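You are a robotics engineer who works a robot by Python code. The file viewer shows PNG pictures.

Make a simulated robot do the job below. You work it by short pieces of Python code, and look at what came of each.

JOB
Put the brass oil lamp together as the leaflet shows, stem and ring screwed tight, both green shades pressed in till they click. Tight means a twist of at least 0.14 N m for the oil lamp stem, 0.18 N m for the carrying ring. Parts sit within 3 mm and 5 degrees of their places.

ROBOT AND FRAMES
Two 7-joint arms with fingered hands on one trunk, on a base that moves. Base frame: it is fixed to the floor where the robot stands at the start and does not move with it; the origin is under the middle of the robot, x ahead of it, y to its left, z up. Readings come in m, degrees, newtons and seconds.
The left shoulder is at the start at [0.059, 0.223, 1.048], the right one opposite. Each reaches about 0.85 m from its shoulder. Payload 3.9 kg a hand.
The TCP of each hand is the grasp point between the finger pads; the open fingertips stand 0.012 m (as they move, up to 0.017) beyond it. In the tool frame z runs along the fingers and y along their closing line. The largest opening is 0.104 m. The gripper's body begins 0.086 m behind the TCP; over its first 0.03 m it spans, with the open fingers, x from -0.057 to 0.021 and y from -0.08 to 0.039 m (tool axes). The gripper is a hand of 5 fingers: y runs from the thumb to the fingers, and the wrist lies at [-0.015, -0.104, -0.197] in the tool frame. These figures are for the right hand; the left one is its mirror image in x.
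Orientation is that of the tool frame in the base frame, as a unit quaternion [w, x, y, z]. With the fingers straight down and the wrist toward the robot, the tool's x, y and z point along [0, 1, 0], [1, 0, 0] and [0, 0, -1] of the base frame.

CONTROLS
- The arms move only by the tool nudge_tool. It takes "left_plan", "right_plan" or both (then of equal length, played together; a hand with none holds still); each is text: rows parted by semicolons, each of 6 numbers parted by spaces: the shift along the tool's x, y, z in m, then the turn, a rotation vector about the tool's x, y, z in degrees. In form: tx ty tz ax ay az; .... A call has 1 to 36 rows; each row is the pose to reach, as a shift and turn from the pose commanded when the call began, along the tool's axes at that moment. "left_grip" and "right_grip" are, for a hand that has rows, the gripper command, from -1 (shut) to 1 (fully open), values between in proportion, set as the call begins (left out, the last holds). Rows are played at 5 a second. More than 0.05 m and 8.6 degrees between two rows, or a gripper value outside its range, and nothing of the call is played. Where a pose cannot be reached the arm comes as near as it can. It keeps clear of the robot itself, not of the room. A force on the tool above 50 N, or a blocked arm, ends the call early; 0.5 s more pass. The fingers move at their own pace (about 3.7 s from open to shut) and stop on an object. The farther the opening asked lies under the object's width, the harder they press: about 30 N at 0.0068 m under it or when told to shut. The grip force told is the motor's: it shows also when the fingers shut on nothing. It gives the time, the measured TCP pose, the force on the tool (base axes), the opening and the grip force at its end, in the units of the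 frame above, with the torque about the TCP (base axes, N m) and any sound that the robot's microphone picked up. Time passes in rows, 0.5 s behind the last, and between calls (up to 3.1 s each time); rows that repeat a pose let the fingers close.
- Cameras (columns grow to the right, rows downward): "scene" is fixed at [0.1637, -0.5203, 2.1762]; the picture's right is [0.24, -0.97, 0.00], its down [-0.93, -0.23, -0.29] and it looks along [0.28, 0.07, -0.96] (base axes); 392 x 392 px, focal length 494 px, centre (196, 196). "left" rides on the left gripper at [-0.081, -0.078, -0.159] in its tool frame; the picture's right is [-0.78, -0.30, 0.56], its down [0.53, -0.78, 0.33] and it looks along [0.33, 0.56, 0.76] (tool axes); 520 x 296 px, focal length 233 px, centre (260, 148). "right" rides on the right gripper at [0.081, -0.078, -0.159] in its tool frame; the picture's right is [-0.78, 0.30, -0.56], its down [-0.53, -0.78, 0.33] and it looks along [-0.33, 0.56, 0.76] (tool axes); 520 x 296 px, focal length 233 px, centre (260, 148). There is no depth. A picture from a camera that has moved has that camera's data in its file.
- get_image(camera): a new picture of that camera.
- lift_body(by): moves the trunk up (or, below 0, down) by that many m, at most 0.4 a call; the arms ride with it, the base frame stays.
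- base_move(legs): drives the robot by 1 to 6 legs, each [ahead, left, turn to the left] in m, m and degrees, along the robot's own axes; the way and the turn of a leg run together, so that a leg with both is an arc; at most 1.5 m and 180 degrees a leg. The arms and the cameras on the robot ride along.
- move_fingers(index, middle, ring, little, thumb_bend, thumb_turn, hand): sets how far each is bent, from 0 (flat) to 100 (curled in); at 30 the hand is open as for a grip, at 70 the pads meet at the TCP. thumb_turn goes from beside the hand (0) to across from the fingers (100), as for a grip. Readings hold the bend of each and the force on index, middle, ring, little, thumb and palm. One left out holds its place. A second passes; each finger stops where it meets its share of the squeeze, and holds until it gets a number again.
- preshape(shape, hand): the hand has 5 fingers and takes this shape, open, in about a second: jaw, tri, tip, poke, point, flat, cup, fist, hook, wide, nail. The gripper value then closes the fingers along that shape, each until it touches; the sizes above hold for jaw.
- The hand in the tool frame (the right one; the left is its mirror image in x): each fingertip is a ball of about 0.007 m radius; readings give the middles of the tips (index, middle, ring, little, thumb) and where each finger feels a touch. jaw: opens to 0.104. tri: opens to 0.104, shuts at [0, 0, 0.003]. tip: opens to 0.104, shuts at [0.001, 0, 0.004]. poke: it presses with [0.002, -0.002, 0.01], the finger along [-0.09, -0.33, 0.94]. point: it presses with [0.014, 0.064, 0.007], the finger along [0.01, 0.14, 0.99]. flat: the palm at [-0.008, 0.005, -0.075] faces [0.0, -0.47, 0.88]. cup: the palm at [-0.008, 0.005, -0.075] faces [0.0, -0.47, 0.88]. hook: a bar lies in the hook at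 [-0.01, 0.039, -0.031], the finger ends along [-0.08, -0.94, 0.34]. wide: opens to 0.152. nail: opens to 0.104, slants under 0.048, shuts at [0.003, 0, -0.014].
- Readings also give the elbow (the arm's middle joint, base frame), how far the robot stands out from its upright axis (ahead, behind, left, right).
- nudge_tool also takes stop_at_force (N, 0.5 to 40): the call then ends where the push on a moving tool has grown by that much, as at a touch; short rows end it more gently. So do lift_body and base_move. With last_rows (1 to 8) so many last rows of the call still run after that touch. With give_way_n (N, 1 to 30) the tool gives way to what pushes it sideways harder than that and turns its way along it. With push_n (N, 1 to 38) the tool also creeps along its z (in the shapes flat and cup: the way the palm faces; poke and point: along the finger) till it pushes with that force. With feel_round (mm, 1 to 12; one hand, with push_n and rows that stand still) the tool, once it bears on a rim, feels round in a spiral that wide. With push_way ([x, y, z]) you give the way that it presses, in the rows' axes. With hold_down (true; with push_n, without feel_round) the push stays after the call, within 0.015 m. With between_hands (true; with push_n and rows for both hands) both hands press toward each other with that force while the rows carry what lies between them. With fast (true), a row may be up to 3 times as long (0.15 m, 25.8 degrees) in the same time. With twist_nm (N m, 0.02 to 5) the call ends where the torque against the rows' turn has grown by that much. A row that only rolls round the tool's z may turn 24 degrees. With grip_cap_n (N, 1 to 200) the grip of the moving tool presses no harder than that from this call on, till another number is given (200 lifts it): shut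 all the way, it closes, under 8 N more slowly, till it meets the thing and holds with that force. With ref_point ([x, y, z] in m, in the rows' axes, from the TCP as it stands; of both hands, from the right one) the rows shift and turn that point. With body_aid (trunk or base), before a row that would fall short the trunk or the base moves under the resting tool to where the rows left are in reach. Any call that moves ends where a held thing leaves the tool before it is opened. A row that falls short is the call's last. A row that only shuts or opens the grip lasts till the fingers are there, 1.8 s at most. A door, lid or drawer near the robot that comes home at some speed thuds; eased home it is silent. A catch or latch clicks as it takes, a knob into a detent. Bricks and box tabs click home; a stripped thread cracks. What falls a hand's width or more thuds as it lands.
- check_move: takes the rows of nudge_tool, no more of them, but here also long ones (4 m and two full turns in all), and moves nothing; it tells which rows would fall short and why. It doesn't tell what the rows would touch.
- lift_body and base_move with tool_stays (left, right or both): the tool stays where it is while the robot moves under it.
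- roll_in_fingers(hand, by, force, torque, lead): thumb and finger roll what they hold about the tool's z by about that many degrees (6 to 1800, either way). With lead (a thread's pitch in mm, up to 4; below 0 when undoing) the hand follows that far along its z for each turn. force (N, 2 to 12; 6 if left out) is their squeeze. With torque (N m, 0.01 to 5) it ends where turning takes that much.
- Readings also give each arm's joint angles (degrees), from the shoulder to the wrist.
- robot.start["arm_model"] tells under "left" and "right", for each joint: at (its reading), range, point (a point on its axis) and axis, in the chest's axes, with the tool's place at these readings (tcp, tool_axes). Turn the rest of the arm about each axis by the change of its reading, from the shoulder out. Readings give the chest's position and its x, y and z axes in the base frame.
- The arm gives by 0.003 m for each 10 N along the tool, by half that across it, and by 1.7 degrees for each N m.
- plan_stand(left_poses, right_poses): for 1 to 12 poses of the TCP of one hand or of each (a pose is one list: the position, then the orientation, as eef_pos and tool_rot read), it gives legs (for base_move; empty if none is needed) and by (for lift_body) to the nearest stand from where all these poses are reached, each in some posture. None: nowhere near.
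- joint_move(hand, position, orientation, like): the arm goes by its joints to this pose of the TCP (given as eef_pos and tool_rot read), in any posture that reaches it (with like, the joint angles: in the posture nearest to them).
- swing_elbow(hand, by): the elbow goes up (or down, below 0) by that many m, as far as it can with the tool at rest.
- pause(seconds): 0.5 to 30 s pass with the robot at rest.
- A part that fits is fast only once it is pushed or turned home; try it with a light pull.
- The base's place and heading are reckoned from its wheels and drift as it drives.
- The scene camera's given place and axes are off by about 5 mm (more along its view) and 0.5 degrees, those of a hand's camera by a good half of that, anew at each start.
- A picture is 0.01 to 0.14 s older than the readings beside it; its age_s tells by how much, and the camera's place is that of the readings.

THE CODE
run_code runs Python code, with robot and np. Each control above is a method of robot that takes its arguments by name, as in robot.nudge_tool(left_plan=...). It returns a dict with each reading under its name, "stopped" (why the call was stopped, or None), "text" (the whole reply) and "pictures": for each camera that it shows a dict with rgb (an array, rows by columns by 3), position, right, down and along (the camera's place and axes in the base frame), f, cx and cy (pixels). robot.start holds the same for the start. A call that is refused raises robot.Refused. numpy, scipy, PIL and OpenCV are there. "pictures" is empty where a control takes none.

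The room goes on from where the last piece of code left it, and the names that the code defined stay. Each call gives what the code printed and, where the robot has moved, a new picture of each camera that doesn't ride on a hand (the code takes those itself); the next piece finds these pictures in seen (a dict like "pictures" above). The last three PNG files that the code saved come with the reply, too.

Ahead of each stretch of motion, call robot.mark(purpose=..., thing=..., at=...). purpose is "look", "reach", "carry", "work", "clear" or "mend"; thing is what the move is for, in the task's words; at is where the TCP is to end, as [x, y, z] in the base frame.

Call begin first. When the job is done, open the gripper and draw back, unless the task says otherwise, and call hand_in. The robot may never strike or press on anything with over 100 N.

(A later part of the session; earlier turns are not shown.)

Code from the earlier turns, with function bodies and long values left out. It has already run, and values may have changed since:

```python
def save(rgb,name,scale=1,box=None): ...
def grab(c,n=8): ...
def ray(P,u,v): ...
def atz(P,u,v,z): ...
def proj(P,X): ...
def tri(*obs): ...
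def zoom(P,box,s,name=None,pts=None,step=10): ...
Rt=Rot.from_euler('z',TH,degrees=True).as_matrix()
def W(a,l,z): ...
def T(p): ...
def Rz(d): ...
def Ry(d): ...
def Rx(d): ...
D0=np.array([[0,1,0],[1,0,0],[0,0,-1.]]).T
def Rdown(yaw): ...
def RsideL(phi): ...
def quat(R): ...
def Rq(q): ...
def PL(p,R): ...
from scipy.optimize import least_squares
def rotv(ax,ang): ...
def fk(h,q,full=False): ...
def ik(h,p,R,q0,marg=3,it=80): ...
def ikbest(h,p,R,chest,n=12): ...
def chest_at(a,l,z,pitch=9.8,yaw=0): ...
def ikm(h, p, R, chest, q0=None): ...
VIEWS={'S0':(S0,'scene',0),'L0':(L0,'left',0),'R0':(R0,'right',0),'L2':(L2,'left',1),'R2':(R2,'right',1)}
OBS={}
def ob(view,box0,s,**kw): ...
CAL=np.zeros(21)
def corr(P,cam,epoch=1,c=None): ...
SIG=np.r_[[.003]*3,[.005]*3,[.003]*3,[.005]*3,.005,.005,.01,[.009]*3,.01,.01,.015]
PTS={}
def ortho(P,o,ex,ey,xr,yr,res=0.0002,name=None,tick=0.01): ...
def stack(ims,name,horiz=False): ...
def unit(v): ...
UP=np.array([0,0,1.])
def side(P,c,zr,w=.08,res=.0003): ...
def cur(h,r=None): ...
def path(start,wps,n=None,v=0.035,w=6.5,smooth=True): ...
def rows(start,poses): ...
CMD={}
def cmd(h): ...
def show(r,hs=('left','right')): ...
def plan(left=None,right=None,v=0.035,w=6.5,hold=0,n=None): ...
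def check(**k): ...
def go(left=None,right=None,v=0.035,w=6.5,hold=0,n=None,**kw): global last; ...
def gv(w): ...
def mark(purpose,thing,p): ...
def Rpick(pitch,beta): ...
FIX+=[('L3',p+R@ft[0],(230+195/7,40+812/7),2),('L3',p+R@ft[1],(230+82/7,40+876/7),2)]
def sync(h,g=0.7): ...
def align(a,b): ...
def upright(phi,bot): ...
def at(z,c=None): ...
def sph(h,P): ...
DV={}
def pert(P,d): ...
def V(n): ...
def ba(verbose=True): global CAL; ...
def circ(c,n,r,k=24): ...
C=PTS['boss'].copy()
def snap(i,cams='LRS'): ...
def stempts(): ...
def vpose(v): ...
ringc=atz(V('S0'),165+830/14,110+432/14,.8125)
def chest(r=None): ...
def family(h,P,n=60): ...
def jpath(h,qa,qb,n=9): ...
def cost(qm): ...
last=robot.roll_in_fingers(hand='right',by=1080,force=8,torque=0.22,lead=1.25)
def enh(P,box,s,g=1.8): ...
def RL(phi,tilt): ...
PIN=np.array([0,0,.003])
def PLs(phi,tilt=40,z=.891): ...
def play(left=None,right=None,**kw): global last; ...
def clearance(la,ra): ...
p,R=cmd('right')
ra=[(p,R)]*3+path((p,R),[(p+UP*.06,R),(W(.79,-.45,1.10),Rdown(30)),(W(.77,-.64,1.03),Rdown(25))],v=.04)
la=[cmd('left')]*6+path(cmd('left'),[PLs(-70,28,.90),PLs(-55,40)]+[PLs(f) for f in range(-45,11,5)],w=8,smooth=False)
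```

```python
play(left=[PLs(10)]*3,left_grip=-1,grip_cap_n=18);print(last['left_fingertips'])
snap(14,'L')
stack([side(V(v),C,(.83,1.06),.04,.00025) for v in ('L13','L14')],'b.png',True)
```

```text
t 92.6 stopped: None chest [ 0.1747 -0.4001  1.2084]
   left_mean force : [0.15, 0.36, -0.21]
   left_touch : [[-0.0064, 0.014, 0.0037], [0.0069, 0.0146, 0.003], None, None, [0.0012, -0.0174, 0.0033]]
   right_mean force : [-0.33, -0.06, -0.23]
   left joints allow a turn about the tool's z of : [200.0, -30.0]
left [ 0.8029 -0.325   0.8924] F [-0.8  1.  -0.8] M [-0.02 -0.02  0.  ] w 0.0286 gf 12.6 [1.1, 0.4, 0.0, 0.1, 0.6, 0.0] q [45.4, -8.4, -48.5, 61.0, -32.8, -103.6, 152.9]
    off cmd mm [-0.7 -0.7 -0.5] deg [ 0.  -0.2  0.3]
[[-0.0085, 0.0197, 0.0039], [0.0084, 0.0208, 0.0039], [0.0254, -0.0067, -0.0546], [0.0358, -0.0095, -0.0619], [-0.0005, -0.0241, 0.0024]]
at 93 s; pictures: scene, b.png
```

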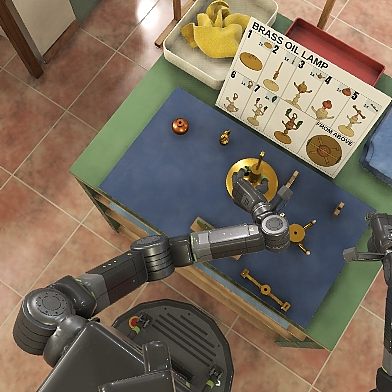

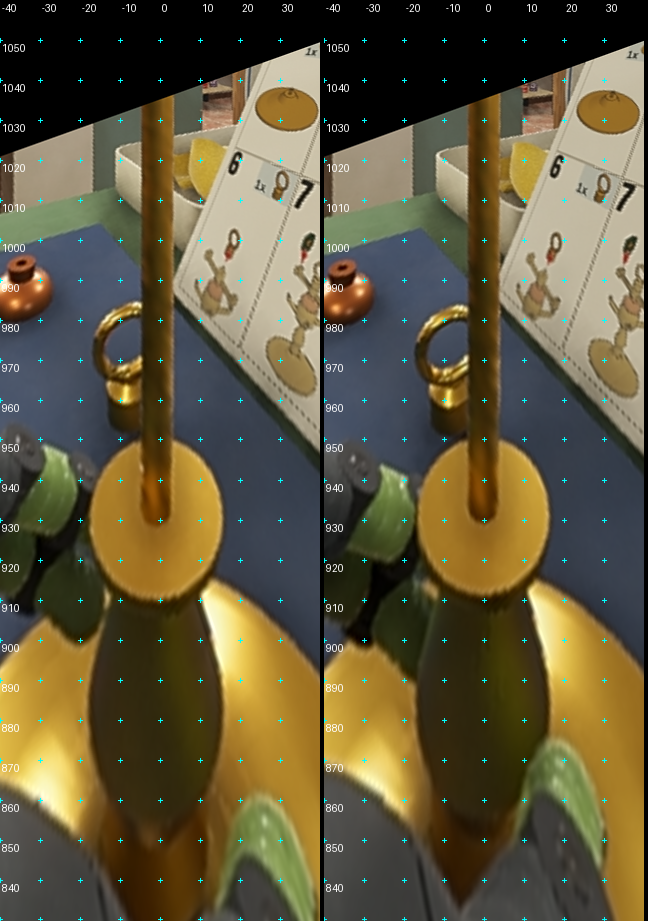

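```python
def arc(f0,f1,z0=.891,z1=.891,step=8):
    n=int(np.ceil(abs(f1-f0)/step));return [PLs(f0+(f1-f0)*i/n,40,z0+(z1-z0)*i/n) for i in range(1,n+1)]
play(left=[PLs(10)]+arc(10,-110,.891,.8905),twist_nm=0.22)
snap(15,'LR')
stack([side(V(v),C,(.83,1.06),.04,.00025) for v in ('L14','L15','R15')],'b.png',True)
stack([zoom(V(v),(20,0,140,90),6) for v in ('R13','R15')],'a.png',True)
```

```text
t 96.6 stopped: None chest [ 0.1742 -0.3995  1.2091]
   left_touch : [[-0.0076, 0.0127, 0.0022], [0.0073, 0.0141, 0.0044], None, None, [-0.0004, -0.0175, 0.0026]]
   left joints allow a turn about the tool's z of : [30.0, -90.0]
left [ 0.8071 -0.3235  0.8915] F [-4.8 -1.8  0.1] M [0.06 0.11 0.03] w 0.0241 gf 17.9 [5.9, 8.4, 0.0, 0.0, 17.0, 0.0] q [61.5, 27.6, -67.1, 52.1, 120.4, -45.6, -9.2]
    off cmd mm [ 0.4 -1.8 -0.9] deg [ 0.2 -0.3 -0.3]
at 97 s; pictures: scene, b.png, a.png
```

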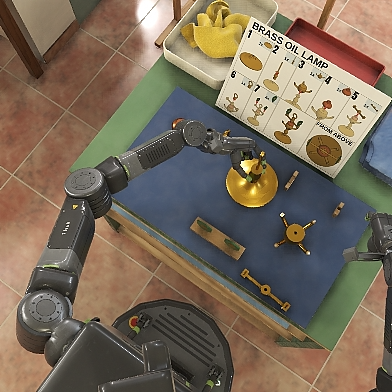

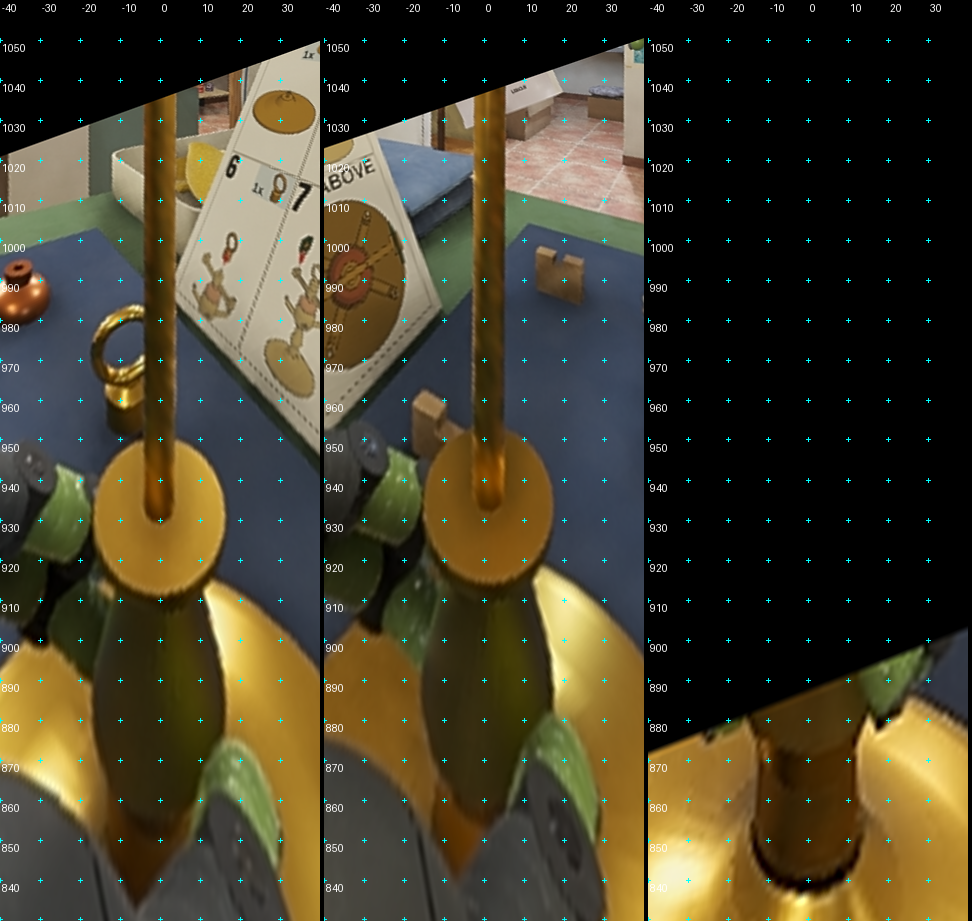

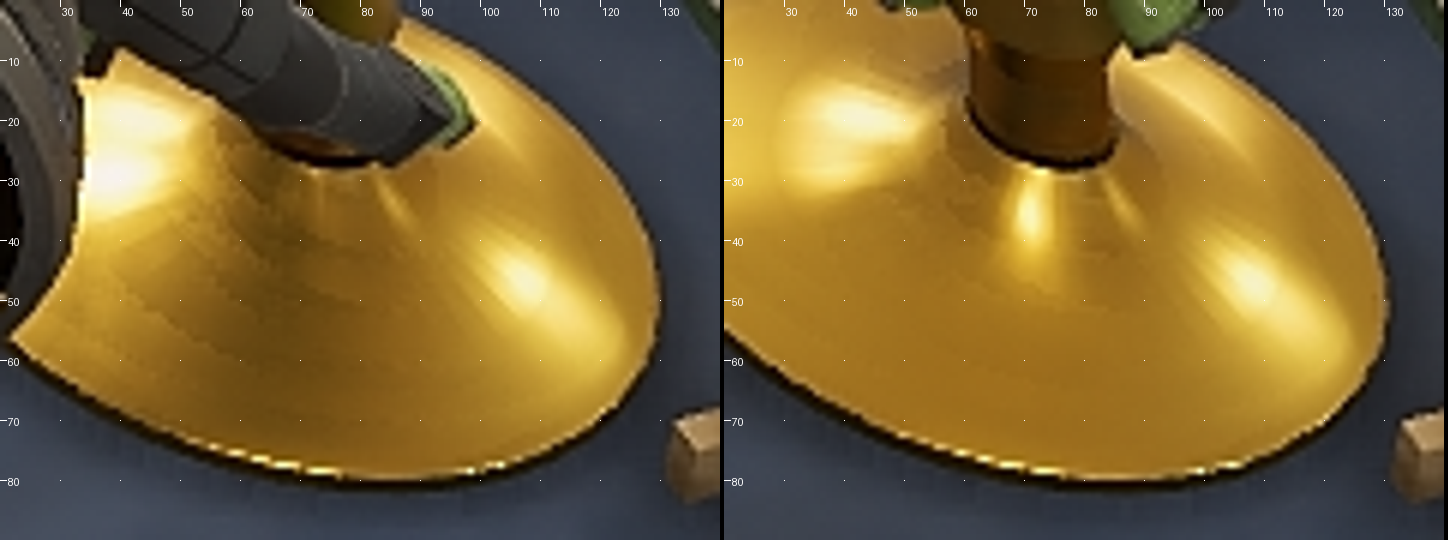

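```python
def phi_now():
    z=T(cur('left')[1][:,2]);return np.degrees(np.arctan2(z[1],z[0]))
def stroke(tw=0.22):
    f=phi_now()
    play(left=[cmd('left')]*2+arc(f,10,step=14),left_grip=gv(.040),fast=True,quiet=True)
    if last['stopped']: return True
    sync('left',.4)
    play(left=[PLs(10)]*2,left_grip=-1,quiet=True)
    a=arc(10,-110,.891,.8905);a=[(p+W(-.0005,0,0)*(i+1)/len(a),R) for i,(p,R) in enumerate(a)]
    play(left=a,twist_nm=tw)
    return bool(last['stopped'])
ims=[zoom(V('R15'),(55,5,92,35),12)]
for k in range(2):
    st=stroke();snap(16+k,'LR');ims.append(zoom(V('R%d'%(16+k)),(55,5,92,35),12))
    if st: break
stack(ims,'a.png',True)
```

```text
t 106.1 stopped: None chest [ 0.1755 -0.3995  1.2089]
   left_touch : [[-0.0067, 0.014, 0.0038], [0.0083, 0.0157, 0.0043], None, None, [-0.0001, -0.0157, 0.0036]]
   left joints allow a turn about the tool's z of : [30.0, -20.0]
left [ 0.8047 -0.3228  0.8929] F [-1.5 -2.2 -0.4] M [0.03 0.06 0.02] w 0.0228 gf 18.0 [8.7, 8.0, 0.0, 0.0, 16.5, 0.0] q [92.3, 18.7, -147.8, 52.4, 42.2, 40.7, 124.9]
    off cmd mm [-1.5 -1.1  0.5] deg [ 0.3  0.  -0.3]
t 114.2 stopped: None chest [ 0.1748 -0.3993  1.2082]
   left_touch : [[-0.0069, 0.0135, 0.0041], [0.0078, 0.0155, 0.0039], None, None, [0.0012, -0.0163, 0.0032]]
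   left joints allow a turn about the tool's z of : [30.0, -20.0]
left [ 0.8049 -0.3226  0.8922] F [-1.7 -1.4  2.8] M [-0.02 -0.02  0.02] w 0.0221 gf 18.2 [9.5, 8.2, 0.0, 0.0, 18.0, 0.0] q [89.5, 22.0, -138.2, 52.4, 29.5, 38.2, 130.6]
    off cmd mm [-1.3 -0.9 -0.2] deg [ 0.   0.3 -0. ]
at 114 s; pictures: scene, a.png
```

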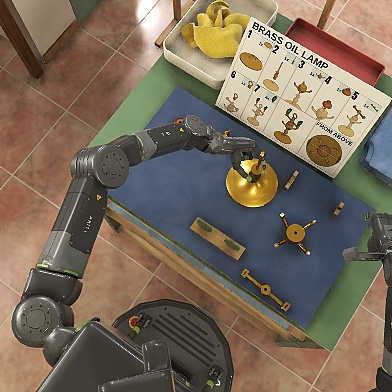

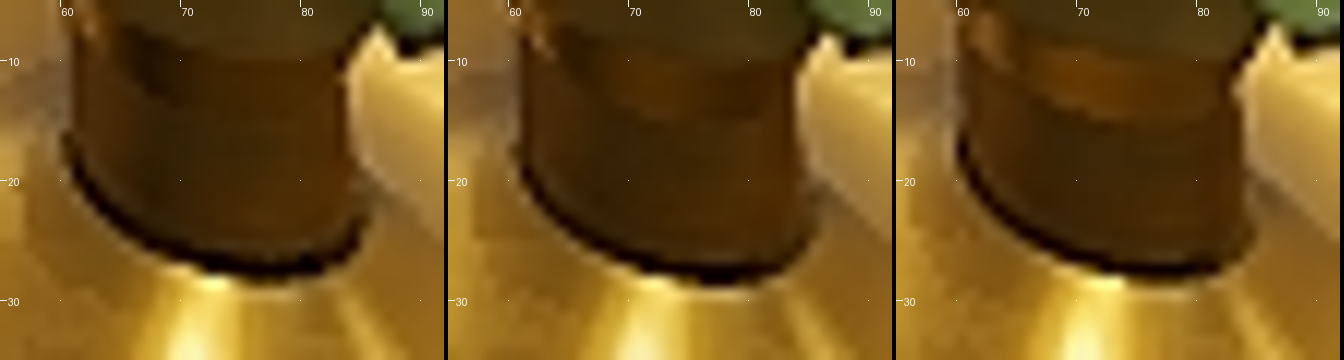

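```python
ims=ims[-1:]
for k in range(2):
    st=stroke();snap(18+k,'LR');ims.append(zoom(V('R%d'%(18+k)),(55,5,92,35),12))
    if st: break
print(phi_now())
stack(ims,'a.png',True)
```

```text
t 122.5 stopped: None chest [ 0.1754 -0.4003  1.2086]
   left_touch : [[-0.0072, 0.0143, 0.0036], [0.0082, 0.0147, 0.0026], None, None, [0.0004, -0.0161, 0.0024]]
   left joints allow a turn about the tool's z of : [30.0, -20.0]
left [ 0.8053 -0.3225  0.8928] F [-0.1 -2.9  1.7] M [-0.    0.06  0.04] w 0.0221 gf 17.5 [8.8, 8.9, 0.0, 0.0, 16.5, 0.0] q [90.2, 21.1, -140.7, 52.3, 33.0, 39.0, 128.9]
    off cmd mm [-0.8 -0.8  0.4] deg [ 0.   0.1 -0.4]
t 130.7 stopped: None chest [ 0.176  -0.3986  1.2087]
   left_touch : [[-0.0074, 0.015, 0.0031], [0.0069, 0.0147, 0.0037], None, None, [0.0004, -0.0153, 0.0046]]
   left joints allow a turn about the tool's z of : [30.0, -20.0]
left [ 0.8053 -0.3225  0.8917] F [-1.7 -1.3  0.1] M [0.05 0.1  0.03] w 0.0234 gf 18.6 [7.5, 10.6, 0.0, 0.0, 17.6, 0.1] q [90.3, 20.9, -141.2, 52.0, 33.4, 39.3, 128.8]
    off cmd mm [-0.9 -0.7 -0.7] deg [ 0.   0.3 -0.3]
-110.5309996867775
at 131 s; pictures: scene, a.png
```

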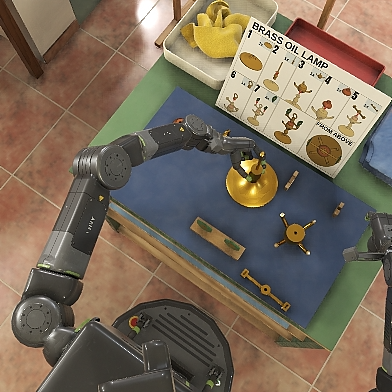

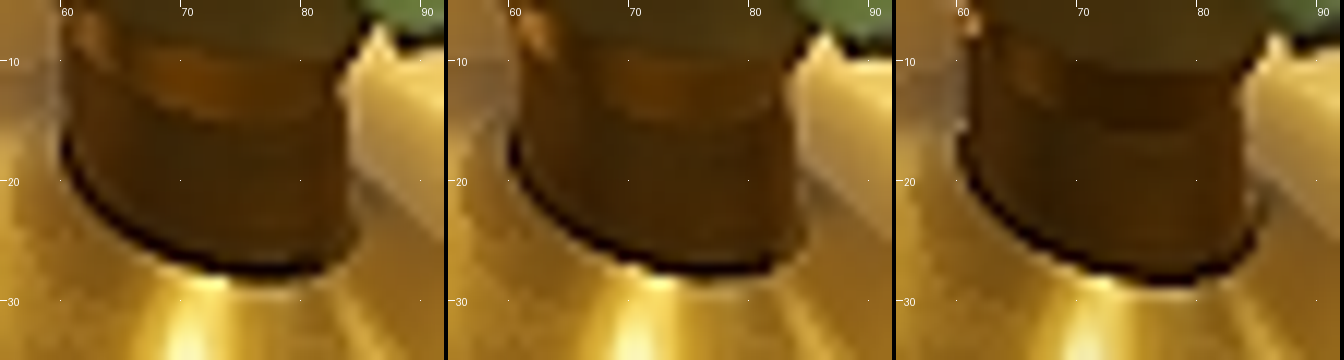

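```python
ims=ims[-1:]
for k in range(2):
    st=stroke();snap(20+k,'LR');ims.append(zoom(V('R%d'%(20+k)),(55,5,92,35),12))
    if st: break
print(phi_now())
stack(ims,'a.png',True)
```

```text
t 138.8 stopped: None chest [ 0.1753 -0.4003  1.2094]
   left_touch : [[-0.0073, 0.014, 0.0023], [0.0066, 0.016, 0.0034], None, None, [-0.0004, -0.0163, 0.0027]]
   left joints allow a turn about the tool's z of : [30.0, -20.0]
left [ 0.806  -0.3218  0.8932] F [-1.6 -1.5  0.5] M [0.02 0.02 0.02] w 0.0237 gf 18.2 [7.2, 8.6, 0.0, 0.0, 16.5, 0.0] q [89.7, 21.6, -139.1, 52.1, 31.1, 38.9, 129.4]
    off cmd mm [-0.2 -0.   0.8] deg [-0.1 -0.1 -0.5]
t 146.9 stopped: None chest [ 0.1753 -0.4003  1.208 ]
   left_touch : [[-0.0067, 0.0128, 0.0034], [0.0068, 0.0148, 0.0032], None, None, [-0.0004, -0.016, 0.0034]]
   left joints allow a turn about the tool's z of : [30.0, -20.0]
left [ 0.8066 -0.3224  0.8926] F [-2.6 -2.8 -0.7] M [0.03 0.1  0.06] w 0.0242 gf 18.0 [7.1, 7.2, 0.0, 0.1, 14.8, 0.0] q [90.3, 21.4, -140.1, 52.3, 32.0, 38.8, 129.4]
    off cmd mm [ 0.5 -0.6  0.2] deg [ 0.3  0.2 -0.3]
-110.57011117449773
at 147 s; pictures: scene, a.png
```

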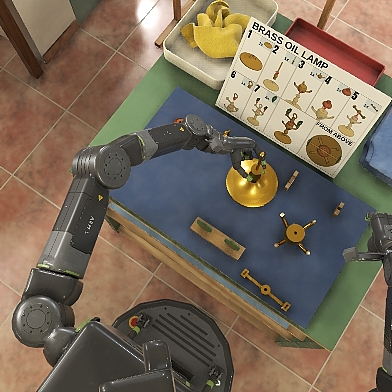

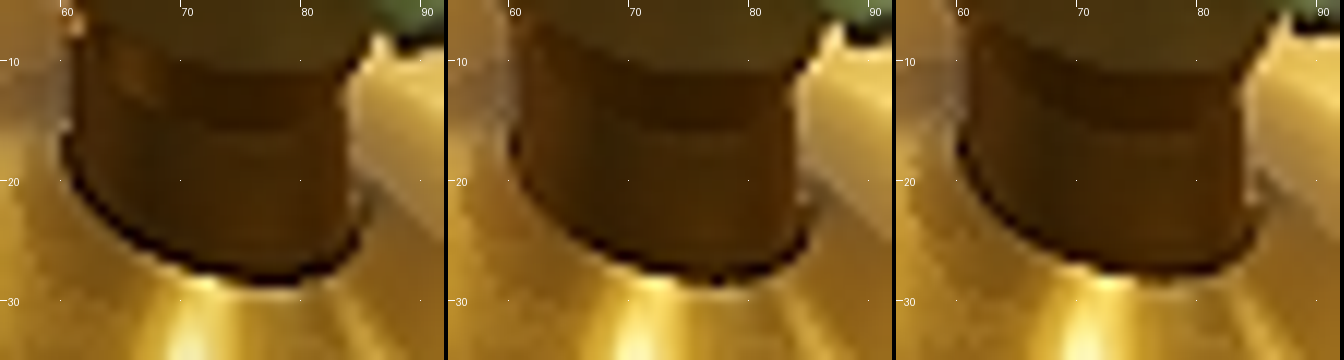

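```python
st=stroke();snap(22,'LR');print(phi_now())
stack([zoom(V(v),(20,0,140,90),6) for v in ('R21','R22')],'a.png',True)
```

```text
t 154.8 stopped: None chest [ 0.176  -0.3997  1.208 ]
   left_touch : [[-0.0076, 0.0131, 0.0027], [0.0069, 0.016, 0.0029], None, None, [0.0008, -0.0175, 0.0034]]
   left joints allow a turn about the tool's z of : [30.0, -20.0]
left [ 0.8058 -0.3234  0.8927] F [-1.1 -1.1 -0.6] M [0.01 0.03 0.01] w 0.0248 gf 18.1 [7.0, 9.0, 0.0, 0.0, 15.3, 0.1] q [89.7, 21.7, -138.8, 52.3, 30.1, 38.4, 130.5]
    off cmd mm [-0.4 -1.7  0.3] deg [ 0.2  0.6 -0.2]
-110.71854377224425
at 155 s; pictures: scene, a.png
```

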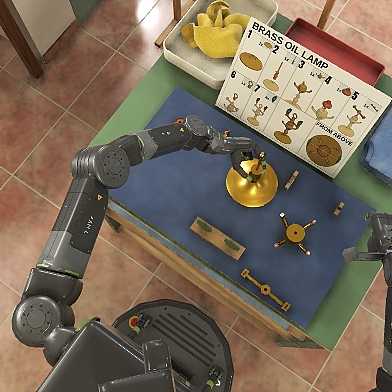

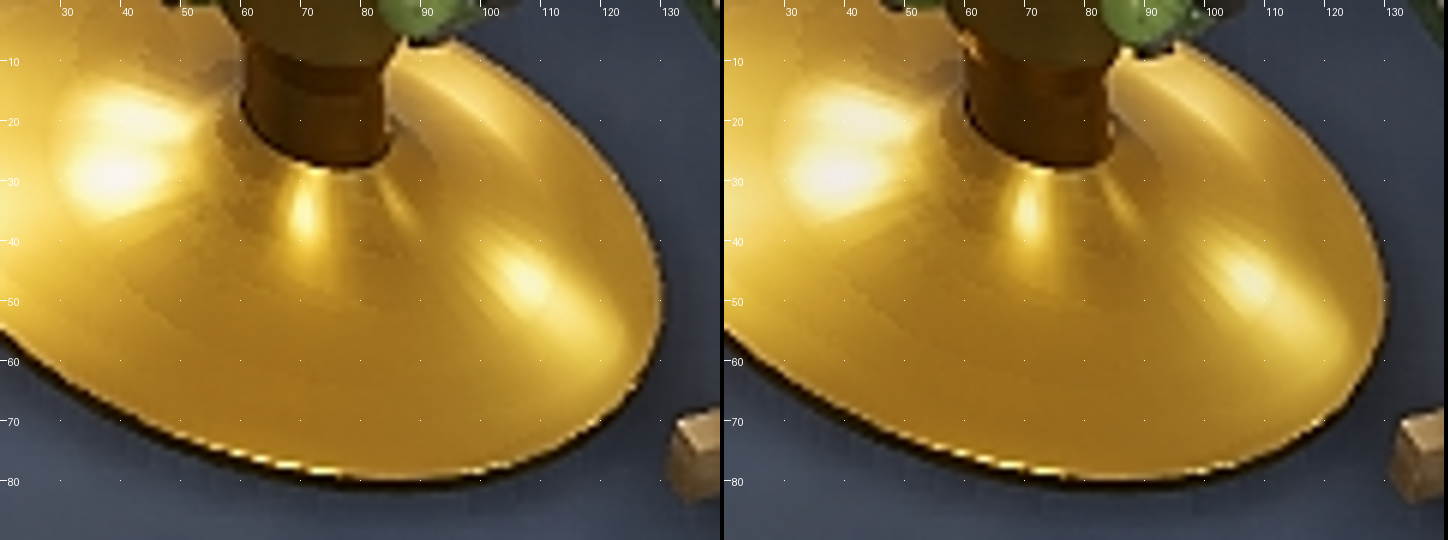

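```python
from scipy.ndimage import map_coordinates
for i in range(15,23):
    g=VIEWS['R%d'%i][0]['rgb'];ys=np.arange(4,34,.05)
    prof=np.mean([[map_coordinates(g[...,c],[ys-.5,np.full_like(ys,u-.5)],order=3) for c in range(3)] for u in (75,76,77,78)],0)
    ratio=prof[1]/prof[0];m=(ys>7)&(ys<14);d=-np.gradient(ratio)[m];d=np.clip(d-d.max()*.3,0,None);e1=(ys[m]*d).sum()/d.sum()
    m=(ys>26);d=np.gradient(prof[0])[m];d=np.clip(d-d.max()*.3,0,None);e2=(ys[m]*d).sum()/d.sum()
    print(i,round(e1,2),round(e2,2),round(e2-e1,2))
stack([side(V(v),C,(.90,.97),.022,.0002) for v in ('L15','L16','L17','L18','L19','L20','L21','L22')],'b.png',True)
```

```text
15 10.03 28.62 18.58
16 10.01 28.88 18.86
17 9.65 28.63 18.98
18 10.07 28.37 18.3
19 11.08 28.97 17.89
20 11.11 28.93 17.83
21 11.1 28.45 17.35
22 11.38 28.43 17.05
at 155 s; pictures: b.png
```

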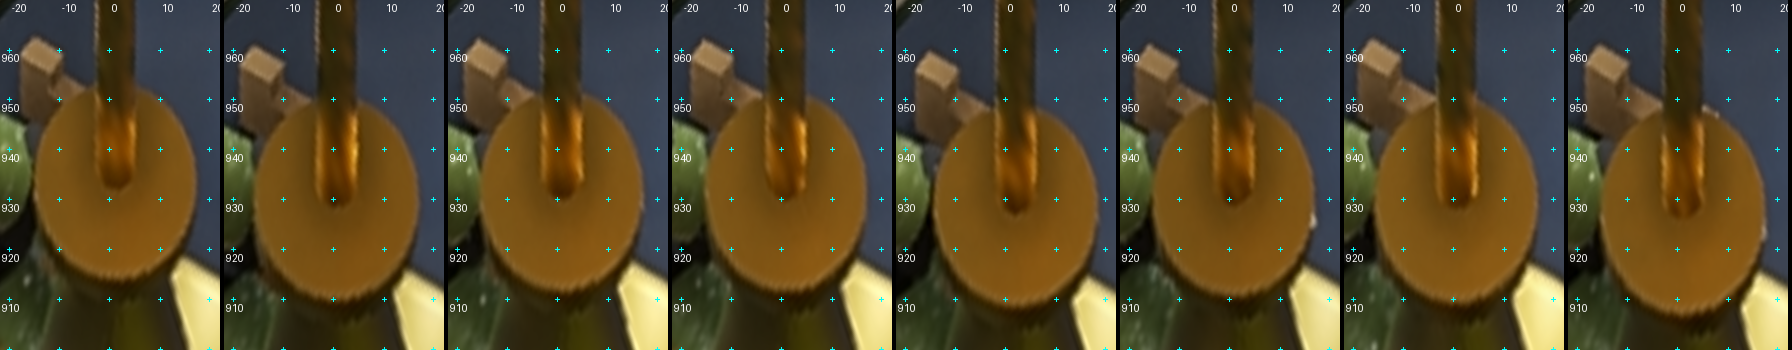

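```python
def gap(v):
    g=VIEWS[v][0]['rgb'];ys=np.arange(4,34,.05)
    prof=np.mean([[map_coordinates(g[...,c],[ys-.5,np.full_like(ys,u-.5)],order=3) for c in range(3)] for u in (75,76,77,78)],0)
    ratio=prof[1]/prof[0];m=(ys>7)&(ys<14.5);d=-np.gradient(ratio)[m];d=np.clip(d-d.max()*.3,0,None);e1=(ys[m]*d).sum()/d.sum()
    m=(ys>26);d=np.gradient(prof[0])[m];d=np.clip(d-d.max()*.3,0,None);e2=(ys[m]*d).sum()/d.sum();return round(e2-e1,2)
for k in range(2):
    st=stroke();snap(23+k,'LR');print(phi_now(),gap('R%d'%(23+k)))
    if st or last['left_torque'][2]>.1: break
stack([zoom(V(v),(20,0,140,90),6) for v in ('R22','R%d'%(23+k))],'a.png',True)
```

```text
t 162.0 stopped: stopped in row 8 (left hand): the torque grew by the amount asked; the commanded pose is now the measured one chest [ 0.1753 -0.399   1.2084]
   left_touch : [[-0.007, 0.0122, 0.0029], [0.0079, 0.0138, 0.0042], None, None, [-0.0008, -0.0166, 0.003]]
   left joints allow a turn about the tool's z of : [70.0, -170.0]
   stopped in row 8 (left hand) : the torque grew by the amount asked; the commanded pose is now the measured one
left [ 0.804  -0.3218  0.8932] F [2.3 1.4 1.2] M [-0.06  0.02  0.11] w 0.0229 gf 18.1 [8.3, 10.1, 0.0, 0.1, 15.8, 0.0] q [54.4, 30.6, -75.4, 93.8, 2.0, -62.8, 139.2]
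    off cmd mm [-2.2 -0.1  0.8] deg [ 0.5 -0.2 64.7]
-45.03869144191761 16.73
at 162 s; pictures: scene, a.png
```

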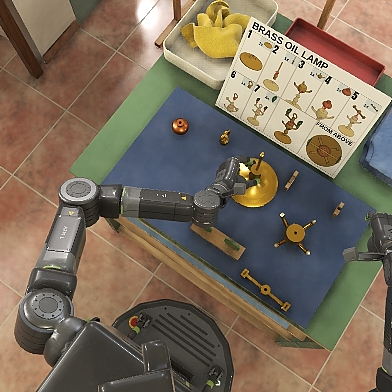

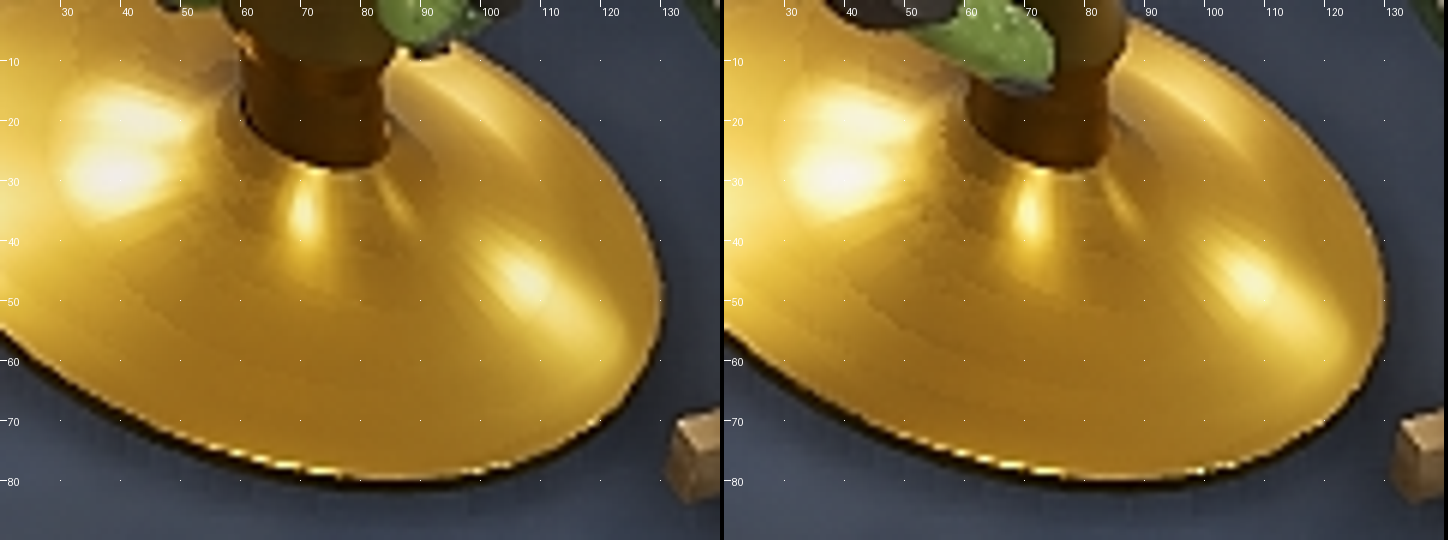

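```python
def turn_about(P,c,deg):
    Q=Rz(deg);return c+Q@(P[0]-c),Q@P[1]
P=cmd('left')
play(left=[turn_about(P,C,-d) for d in (1,2,3,3,3)],twist_nm=0.2);print(phi_now())
snap(24,'R');stack([zoom(V(v),(20,0,140,90),6) for v in ('R23','R24')],'a.png',True)
```

```text
t 163.5 stopped: None chest [ 0.1755 -0.3991  1.2083]
   left_mean force : [-0.21, 0.41, 0.31]
   left_touch : [[-0.0071, 0.0118, 0.0039], [0.007, 0.0137, 0.0036], None, None, [-0.0006, -0.0168, 0.0032]]
   right_mean force : [0.12, 0.19, -0.04]
   left joints allow a turn about the tool's z of : [60.0, -160.0]
left [ 0.8041 -0.3214  0.893 ] F [-0.9  0.5  0.9] M [-0.06  0.04  0.25] w 0.0231 gf 18.4 [7.1, 10.8, 0.0, 0.0, 16.7, 0.1] q [54.8, 31.7, -75.6, 93.7, 3.6, -59.5, 137.3]
    off cmd mm [ 0.1  0.3 -0.2] deg [0.1 0.3 0.4]
-47.833230818246996
at 164 s; pictures: scene, a.png
```

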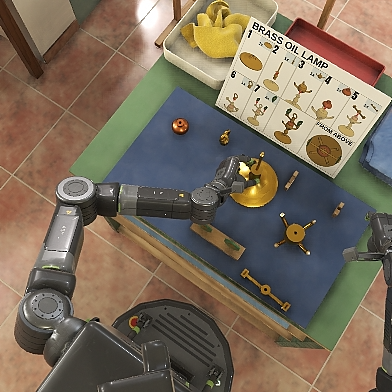

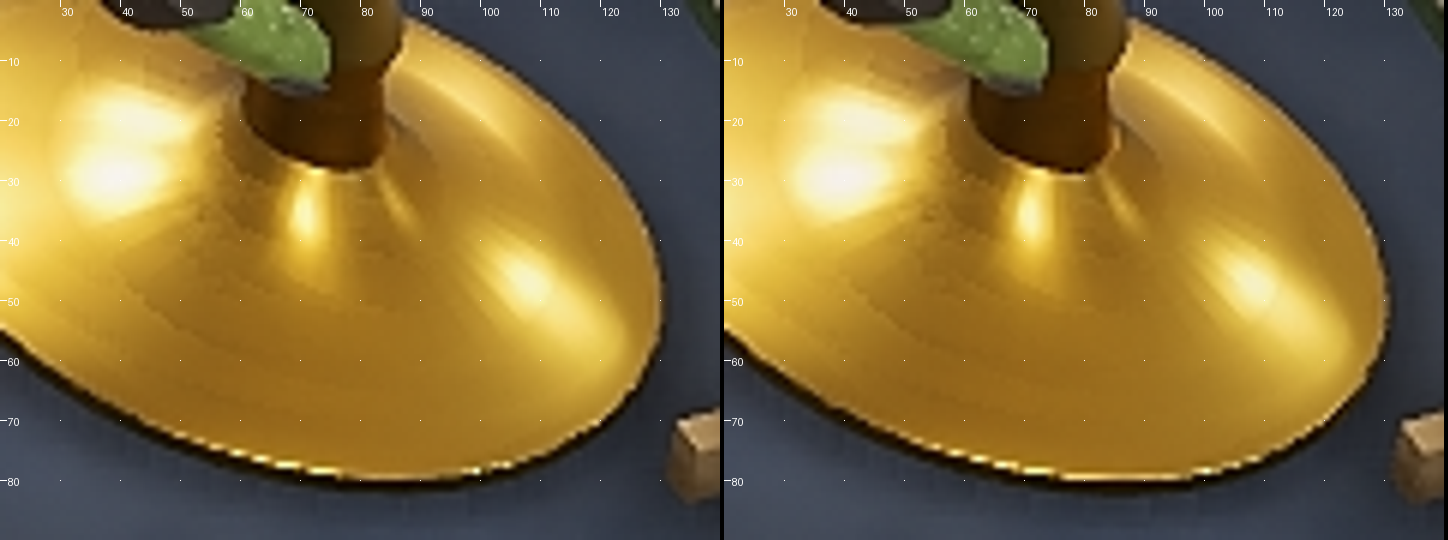

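```python
def around(v,X,r,s,pts=None):
    P=V(v);u,w=proj(P,X);b=(int(u-r),int(w-r),int(u-r)+2*r,int(w-r)+2*r);print(v,b[:2],end='; ');return zoom(P,b,s,pts=pts)
stack([around(v,PTS['lid']-UP*.012,22,9) for v in ('L13','R10','R11','L0')],'a.png',True);print()
stack([around(v,ringc+UP*.035,40,5) for v in ('L11','L13','R10','R11')],'b.png',True)
zoom(V('R13'),(15,85,265,210),6,'c.png')
```

```text
L13 (226, 44); R10 (135, 57); R11 (144, 35); L0 (389, -13); 
L11 (14, 57); L13 (246, 77); R10 (152, 97); R11 (166, 82);
at 164 s; pictures: a.png, b.png, c.png
```

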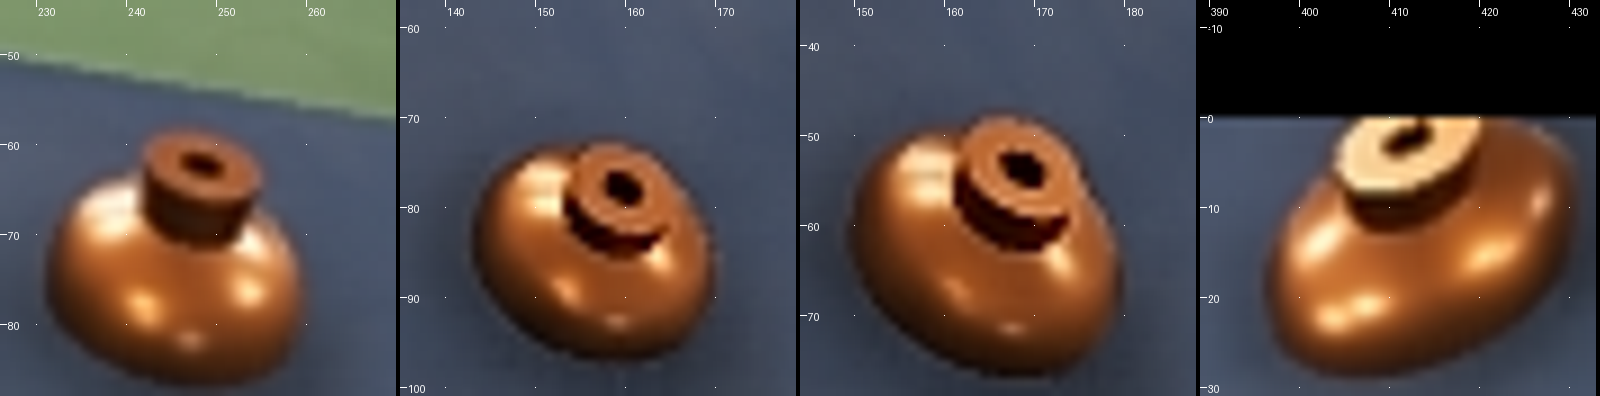

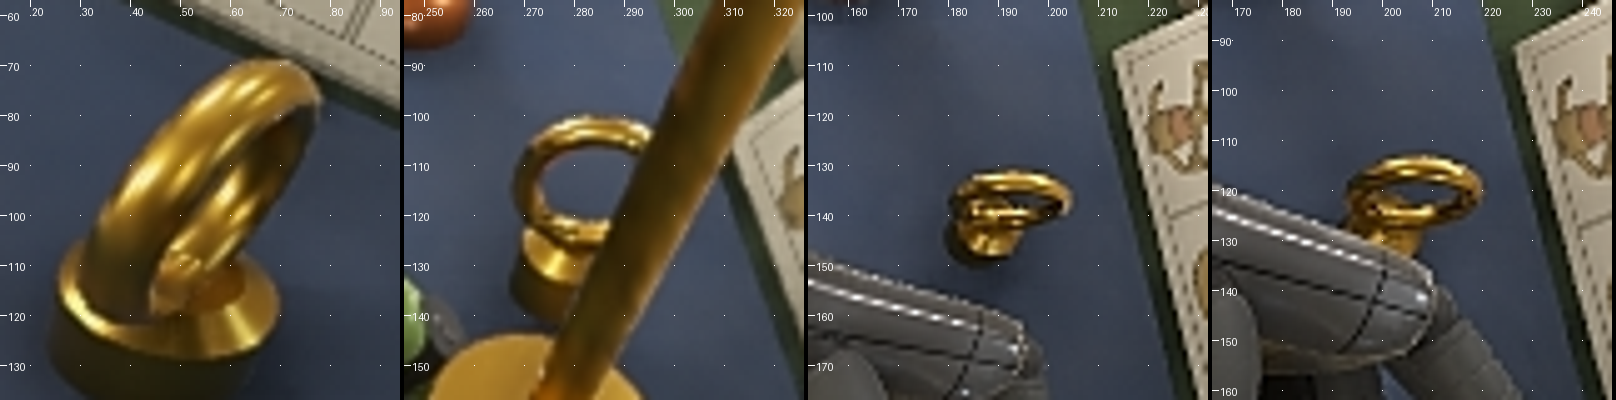

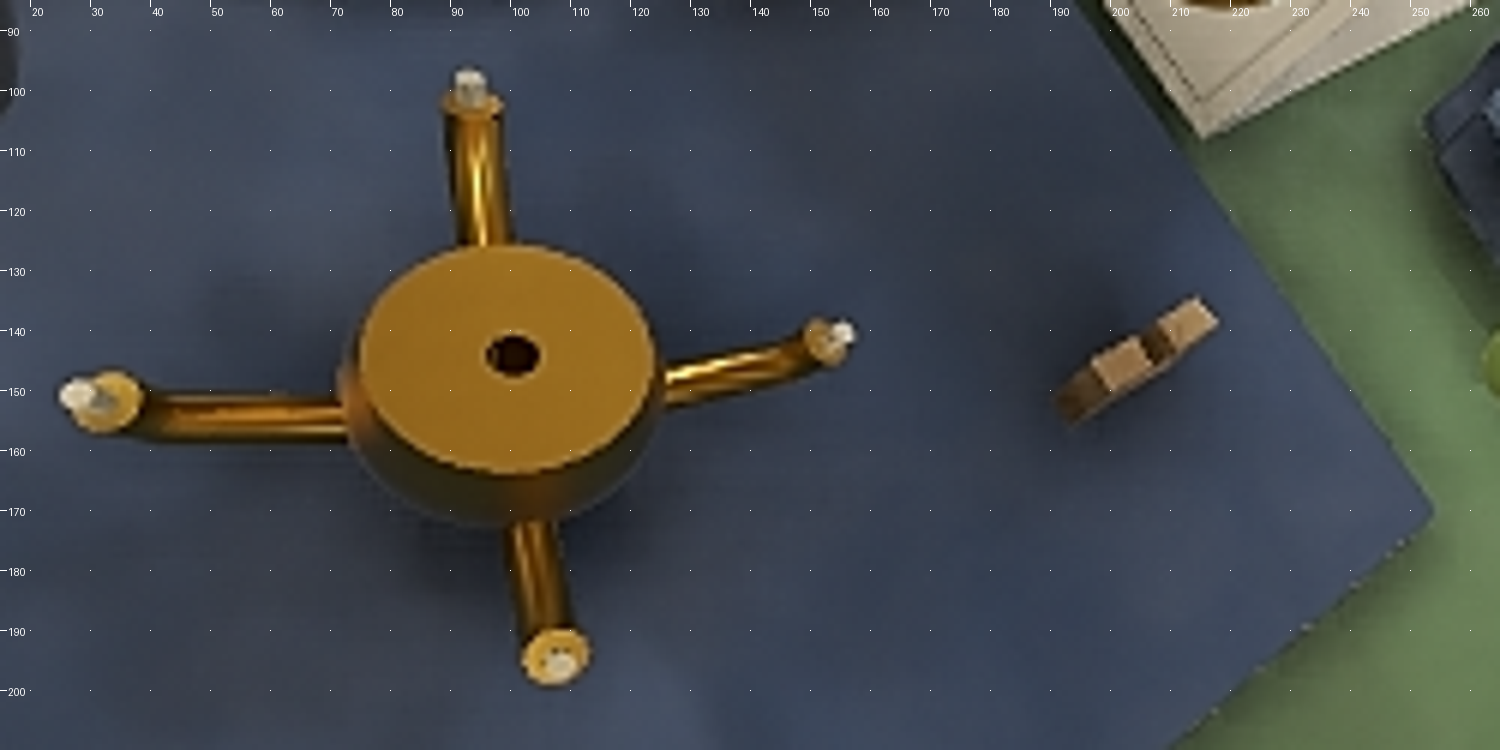

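```python
ob('L13',(226,44),9,lid=(201,165));ob('R10',(135,57),9,lid=(623-400,188));ob('R11',(144,35),9,lid=(1023-800,170))
ob('R13',(15,85),6,font=(513,355),w1=(470,79),w2=(843,332),w3=(560,666),w4=(77,393),m3=(1436,513),lf2=(1204,141))
ob('L13',(0,0),2,m1=(150,52),m2=(582,121))
import inspect
def ba(verbose=True,sp=.0008,sr=.003):
    global CAL
    names=[k for k in OBS if len(OBS[k])>1]
    used=sorted({v for k in names for v in OBS[k]}|{f[0] for f in FIX});hv=[v for v in used if VIEWS[v][1]!='scene']
    X0=[tri(*[(V(v),*uv) for v,uv in OBS[k].items()])[0] for k in names]
    n0=21+6*len(hv);sv=np.tile([sp]*3+[sr]*3,len(hv))
    idx={v:[i for i,k in enumerate(names) if v in OBS[k]] for v in used};uvs={v:np.array([OBS[names[i]][v] for i in idx[v]]).reshape(-1,2) for v in used}
    mi=[i for i,k in enumerate(names) if k in('m1','m2','m3','m4')];wi=[i for i,k in enumerate(names) if k in('w1','w2','w3','w4')]
    def res(x,det=False):
        c=x[:21];X=x[n0:].reshape(-1,3);V0={v:corr(*VIEWS[v],c=c) for v in used};Vs=dict(V0);out=[c/SIG,x[21:n0]/sv];dd={}
        for i,v in enumerate(hv): Vs[v]=pert(Vs[v],x[21+6*i:27+6*i])
        for v in used:
            e=proj(Vs[v],X[idx[v]])-uvs[v];out.append(e.ravel()/.35)
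            if det:
                for i,ei in zip(idx[v],e): dd.setdefault(names[i],[]).append((v,round(float(np.linalg.norm(ei)),1)))
        for ii in (mi,wi): zs=X[ii,2];out.append((zs-zs.mean())/.0005)
        out+=[(proj(V0[v],xx)-uv)/s for v,xx,uv,s in FIX]
        return dd if det else np.concatenate(out)
    s=least_squares(res,np.r_[CAL,np.ravel([DV.get(v,np.zeros(6)) for v in hv]),np.ravel(X0)],loss='soft_l1',f_scale=2,x_scale=0.003,max_nfev=20)
    CAL=s.x[:21];dd=res(s.x,True);sd=np.sqrt(np.diag(np.linalg.inv(s.jac.T@s.jac)))
    for i,v in enumerate(hv): DV[v]=s.x[21+6*i:27+6*i]
    for i,k in enumerate(names):
        PTS[k]=s.x[n0+3*i:n0+3+3*i]
        if verbose is True or (verbose and k in verbose): print(k,T(PTS[k]),(sd[n0+3*i:n0+3+3*i]*1000).round(1),dd[k])
    print('cal',CAL[:12],'sd',(sd[:12]*1000).round(1),'cost',round(s.cost,1))
ba(['font','w1','w2','w3','w4','lid','boss','m3','m1','bar','slotB'])
Fc=PTS['font'].copy()
prof=[(0,.025),(.018,.029),(.03,.027),(.048,.015)]
pp=sum([circ(Fc-UP*d,UP,r,36) for d,r in prof],[])
stack([around('R13',Fc-UP*.02,40,6,pp),around('R6',Fc-UP*.02,34,7,pp),around('L11',Fc-UP*.02,40,6,pp)],'a.png',True)
stack([side(V(v),Fc,(.79,.89),.07,.00025) for v in ('L11','L12')]+[side(V('L13'),PTS['lid'],(.78,.88),.04,.00025)],'b.png',True)
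```

```text
m3 [ 0.9373 -0.6644  0.8121] [1.3 1.1 1.2] [('L2', 0.4), ('L3', 0.1), ('L6', 0.1), ('R13', 0.0), ('R2', 0.3), ('R6', 0.2), ('S0', 0.2)]
font [ 0.7354 -0.5029  0.8618] [1.2 0.8 1.9] [('L2', 0.1), ('R13', 0.1), ('R2', 0.1), ('R6', 0.1), ('S0', 0.1)]
w1 [ 0.7622 -0.4437  0.8592] [1.1 0.8 1.1] [('L2', 0.1), ('R13', 0.1), ('R2', 0.1), ('R6', 0.1)]
w2 [ 0.7947 -0.5297  0.8592] [1.  0.8 0.9] [('L2', 0.3), ('L3', 0.0), ('L4', 0.1), ('L6', 0.2), ('R13', 0.1), ('R2', 0.3), ('R6', 0.5), ('S0', 0.2)]
w3 [ 0.7084 -0.562   0.8592] [1.  0.8 1.1] [('L2', 0.4), ('R13', 0.4), ('R2', 0.2), ('R6', 0.3), ('S0', 0.4)]
w4 [ 0.6761 -0.4762  0.8595] [1.  0.8 1.1] [('L2', 0.3), ('R13', 0.3), ('R6', 0.3), ('S0', 0.1)]
boss [ 0.8056 -0.3248  0.8524] [1.1 0.8 1. ] [('L2', 0.4), ('L6', 0.1), ('R2', 0.4), ('R6', 0.2)]
bar [ 0.5653 -0.5175  0.833 ] [1.1 0.9 1.8] [('L2', 0.1), ('R0', 0.1), ('R2', 0.1), ('S0', 0.2)]
slotB [ 0.5582 -0.5876  0.8264] [1.1 1.  2. ] [('L2', 0.1), ('R0', 0.2), ('R2', 0.4), ('S0', 0.2)]
m1 [0.5455 0.0357 0.8121] [1.5 1.5 1.3] [('L0', 0.2), ('L13', 0.1), ('R0', 0.4), ('S0', 0.2)]
lid [ 0.8344 -0.0522  0.8456] [1.3 1.3 1.5] [('L0', 0.2), ('L13', 0.6), ('R0', 0.7), ('R10', 0.1), ('R11', 0.0), ('S0', 0.2)]
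cal [ 0.0035 -0.0016  0.0035  0.0006  0.0027 -0.0005  0.0003  0.0016 -0.0018 -0.0082 -0.0024  0.0015] sd [0.8 0.9 1.2 2.  2.3 2.3 1.4 1.3 1.3 2.6 2.6 2.3] cost 32.4
R13 (60, 109); R6 (148, 182); L11 (287, 264);
at 164 s; pictures: a.png, b.png
```

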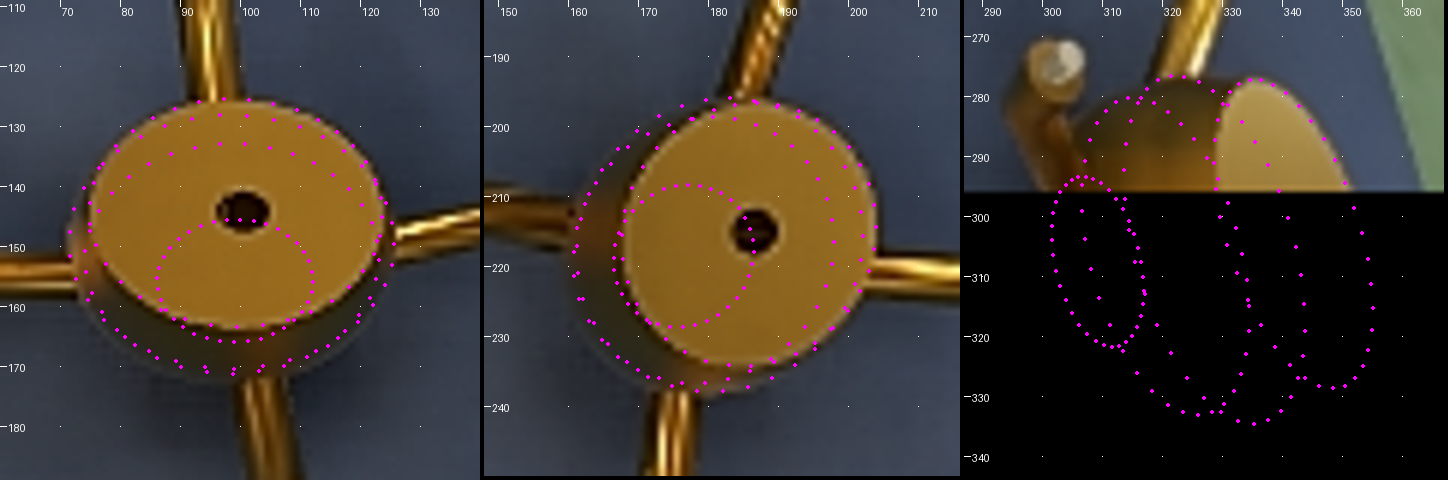

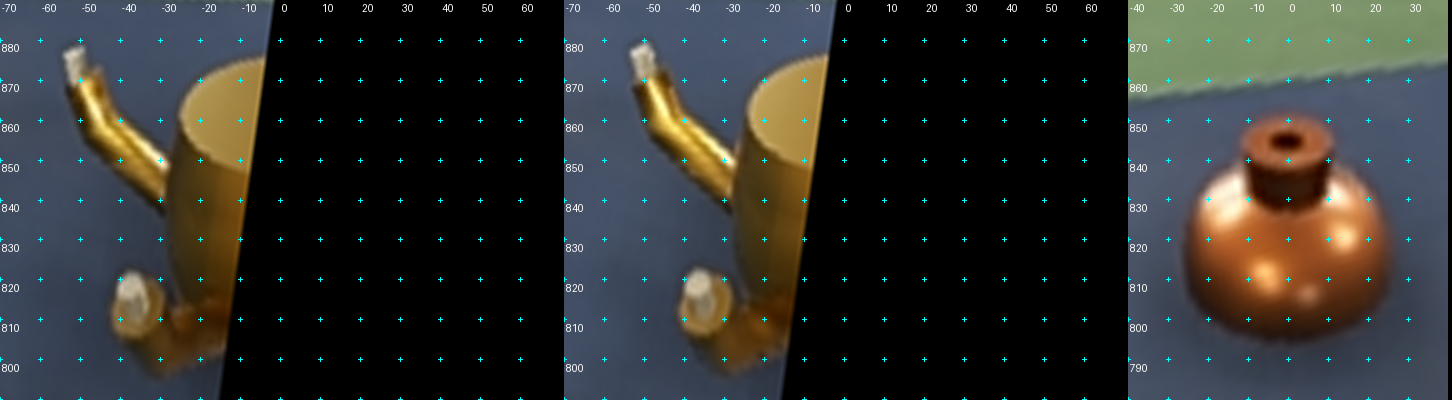

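```python
C=PTS['boss'].copy()
def hd(v): v=T(v);return np.degrees(np.arctan2(v[1],v[0]))
sp0=np.mean([hd(PTS['w1']-PTS['w3']),hd(PTS['w2']-PTS['w4'])+90]);print('spout heading',sp0)
def RR(yaw,beta): return Rt@Rz(yaw)@Rx(beta)@D0
Rf=RR(sp0-45,22);print(Rf.T@UP)
Gf=(at(.843,Fc)-Rf@PIN,Rf)
mark('reach','oil font',Gf[0])
last=robot.preshape(shape='tri',hand='right')
p,R=cmd('left');h=unit(R[:,2]*[1,1,0])
LW=(W(.78,-.17,.945),RL(-100,22))
la=[(p,R)]*3+path((p,R),[(p-h*.045+UP*.012,R),LW])
ra=path(cmd('right'),[(Gf[0]+UP*.10+W(0,-.02,0),Rf),(Gf[0]+UP*.045,Rf)],len(la))
print(clearance(la,ra))
play(left=la,right=ra,left_grip=gv(.06),right_grip=gv(.076))
sync('left');sync('right')
snap(25)
stack([zoom(V('L25'),(0,0,520,296),2,pts=[at(.932),at(1.051)]+list(PTS.values()),step=20),zoom(V('R25'),(0,0,520,296),2,pts=list(PTS.values()),step=20)],'a.png')
```

```text
spout heading 65.63933111964059
[ 0.3746  0.     -0.9272]
[0.24  0.231 0.223 0.223 0.233 0.245 0.25  0.252 0.252 0.254 0.26  0.269 0.277 0.282]
t 168.5 stopped: None chest [ 0.1746 -0.3978  1.2093]
   left joints allow a turn about the tool's z of : [30.0, -30.0]
   right joints allow a turn about the tool's z of : [140.0, -90.0]
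left [ 0.7802 -0.1702  0.9445] F [-0.2 -0.6 -0.5] M [-0.02 -0.01  0.01] w 0.0602 gf 0.1 [0.1, 0.1, 0.0, 0.1, 0.0, 0.0] q [86.1, 44.6, -128.0, 56.4, 28.8, 51.7, 133.6]
    off cmd mm [ 0.2 -0.2 -0.5] deg [-0.1 -0.4 -0.1]
right [ 0.7371 -0.503   0.8916] F [ 0.4 -0.4  0. ] M [0.   0.02 0.03] w 0.076 gf 0.0 [0.0, 0.0, 0.0, 0.0, 0.0, 0.0] q [46.9, 33.4, -47.2, 88.9, 60.8, -59.7, 22.9]
    off cmd mm [1.2 0.9 0.8] deg [-0.2  0.1  0. ]
at 168 s; pictures: scene, a.png
```

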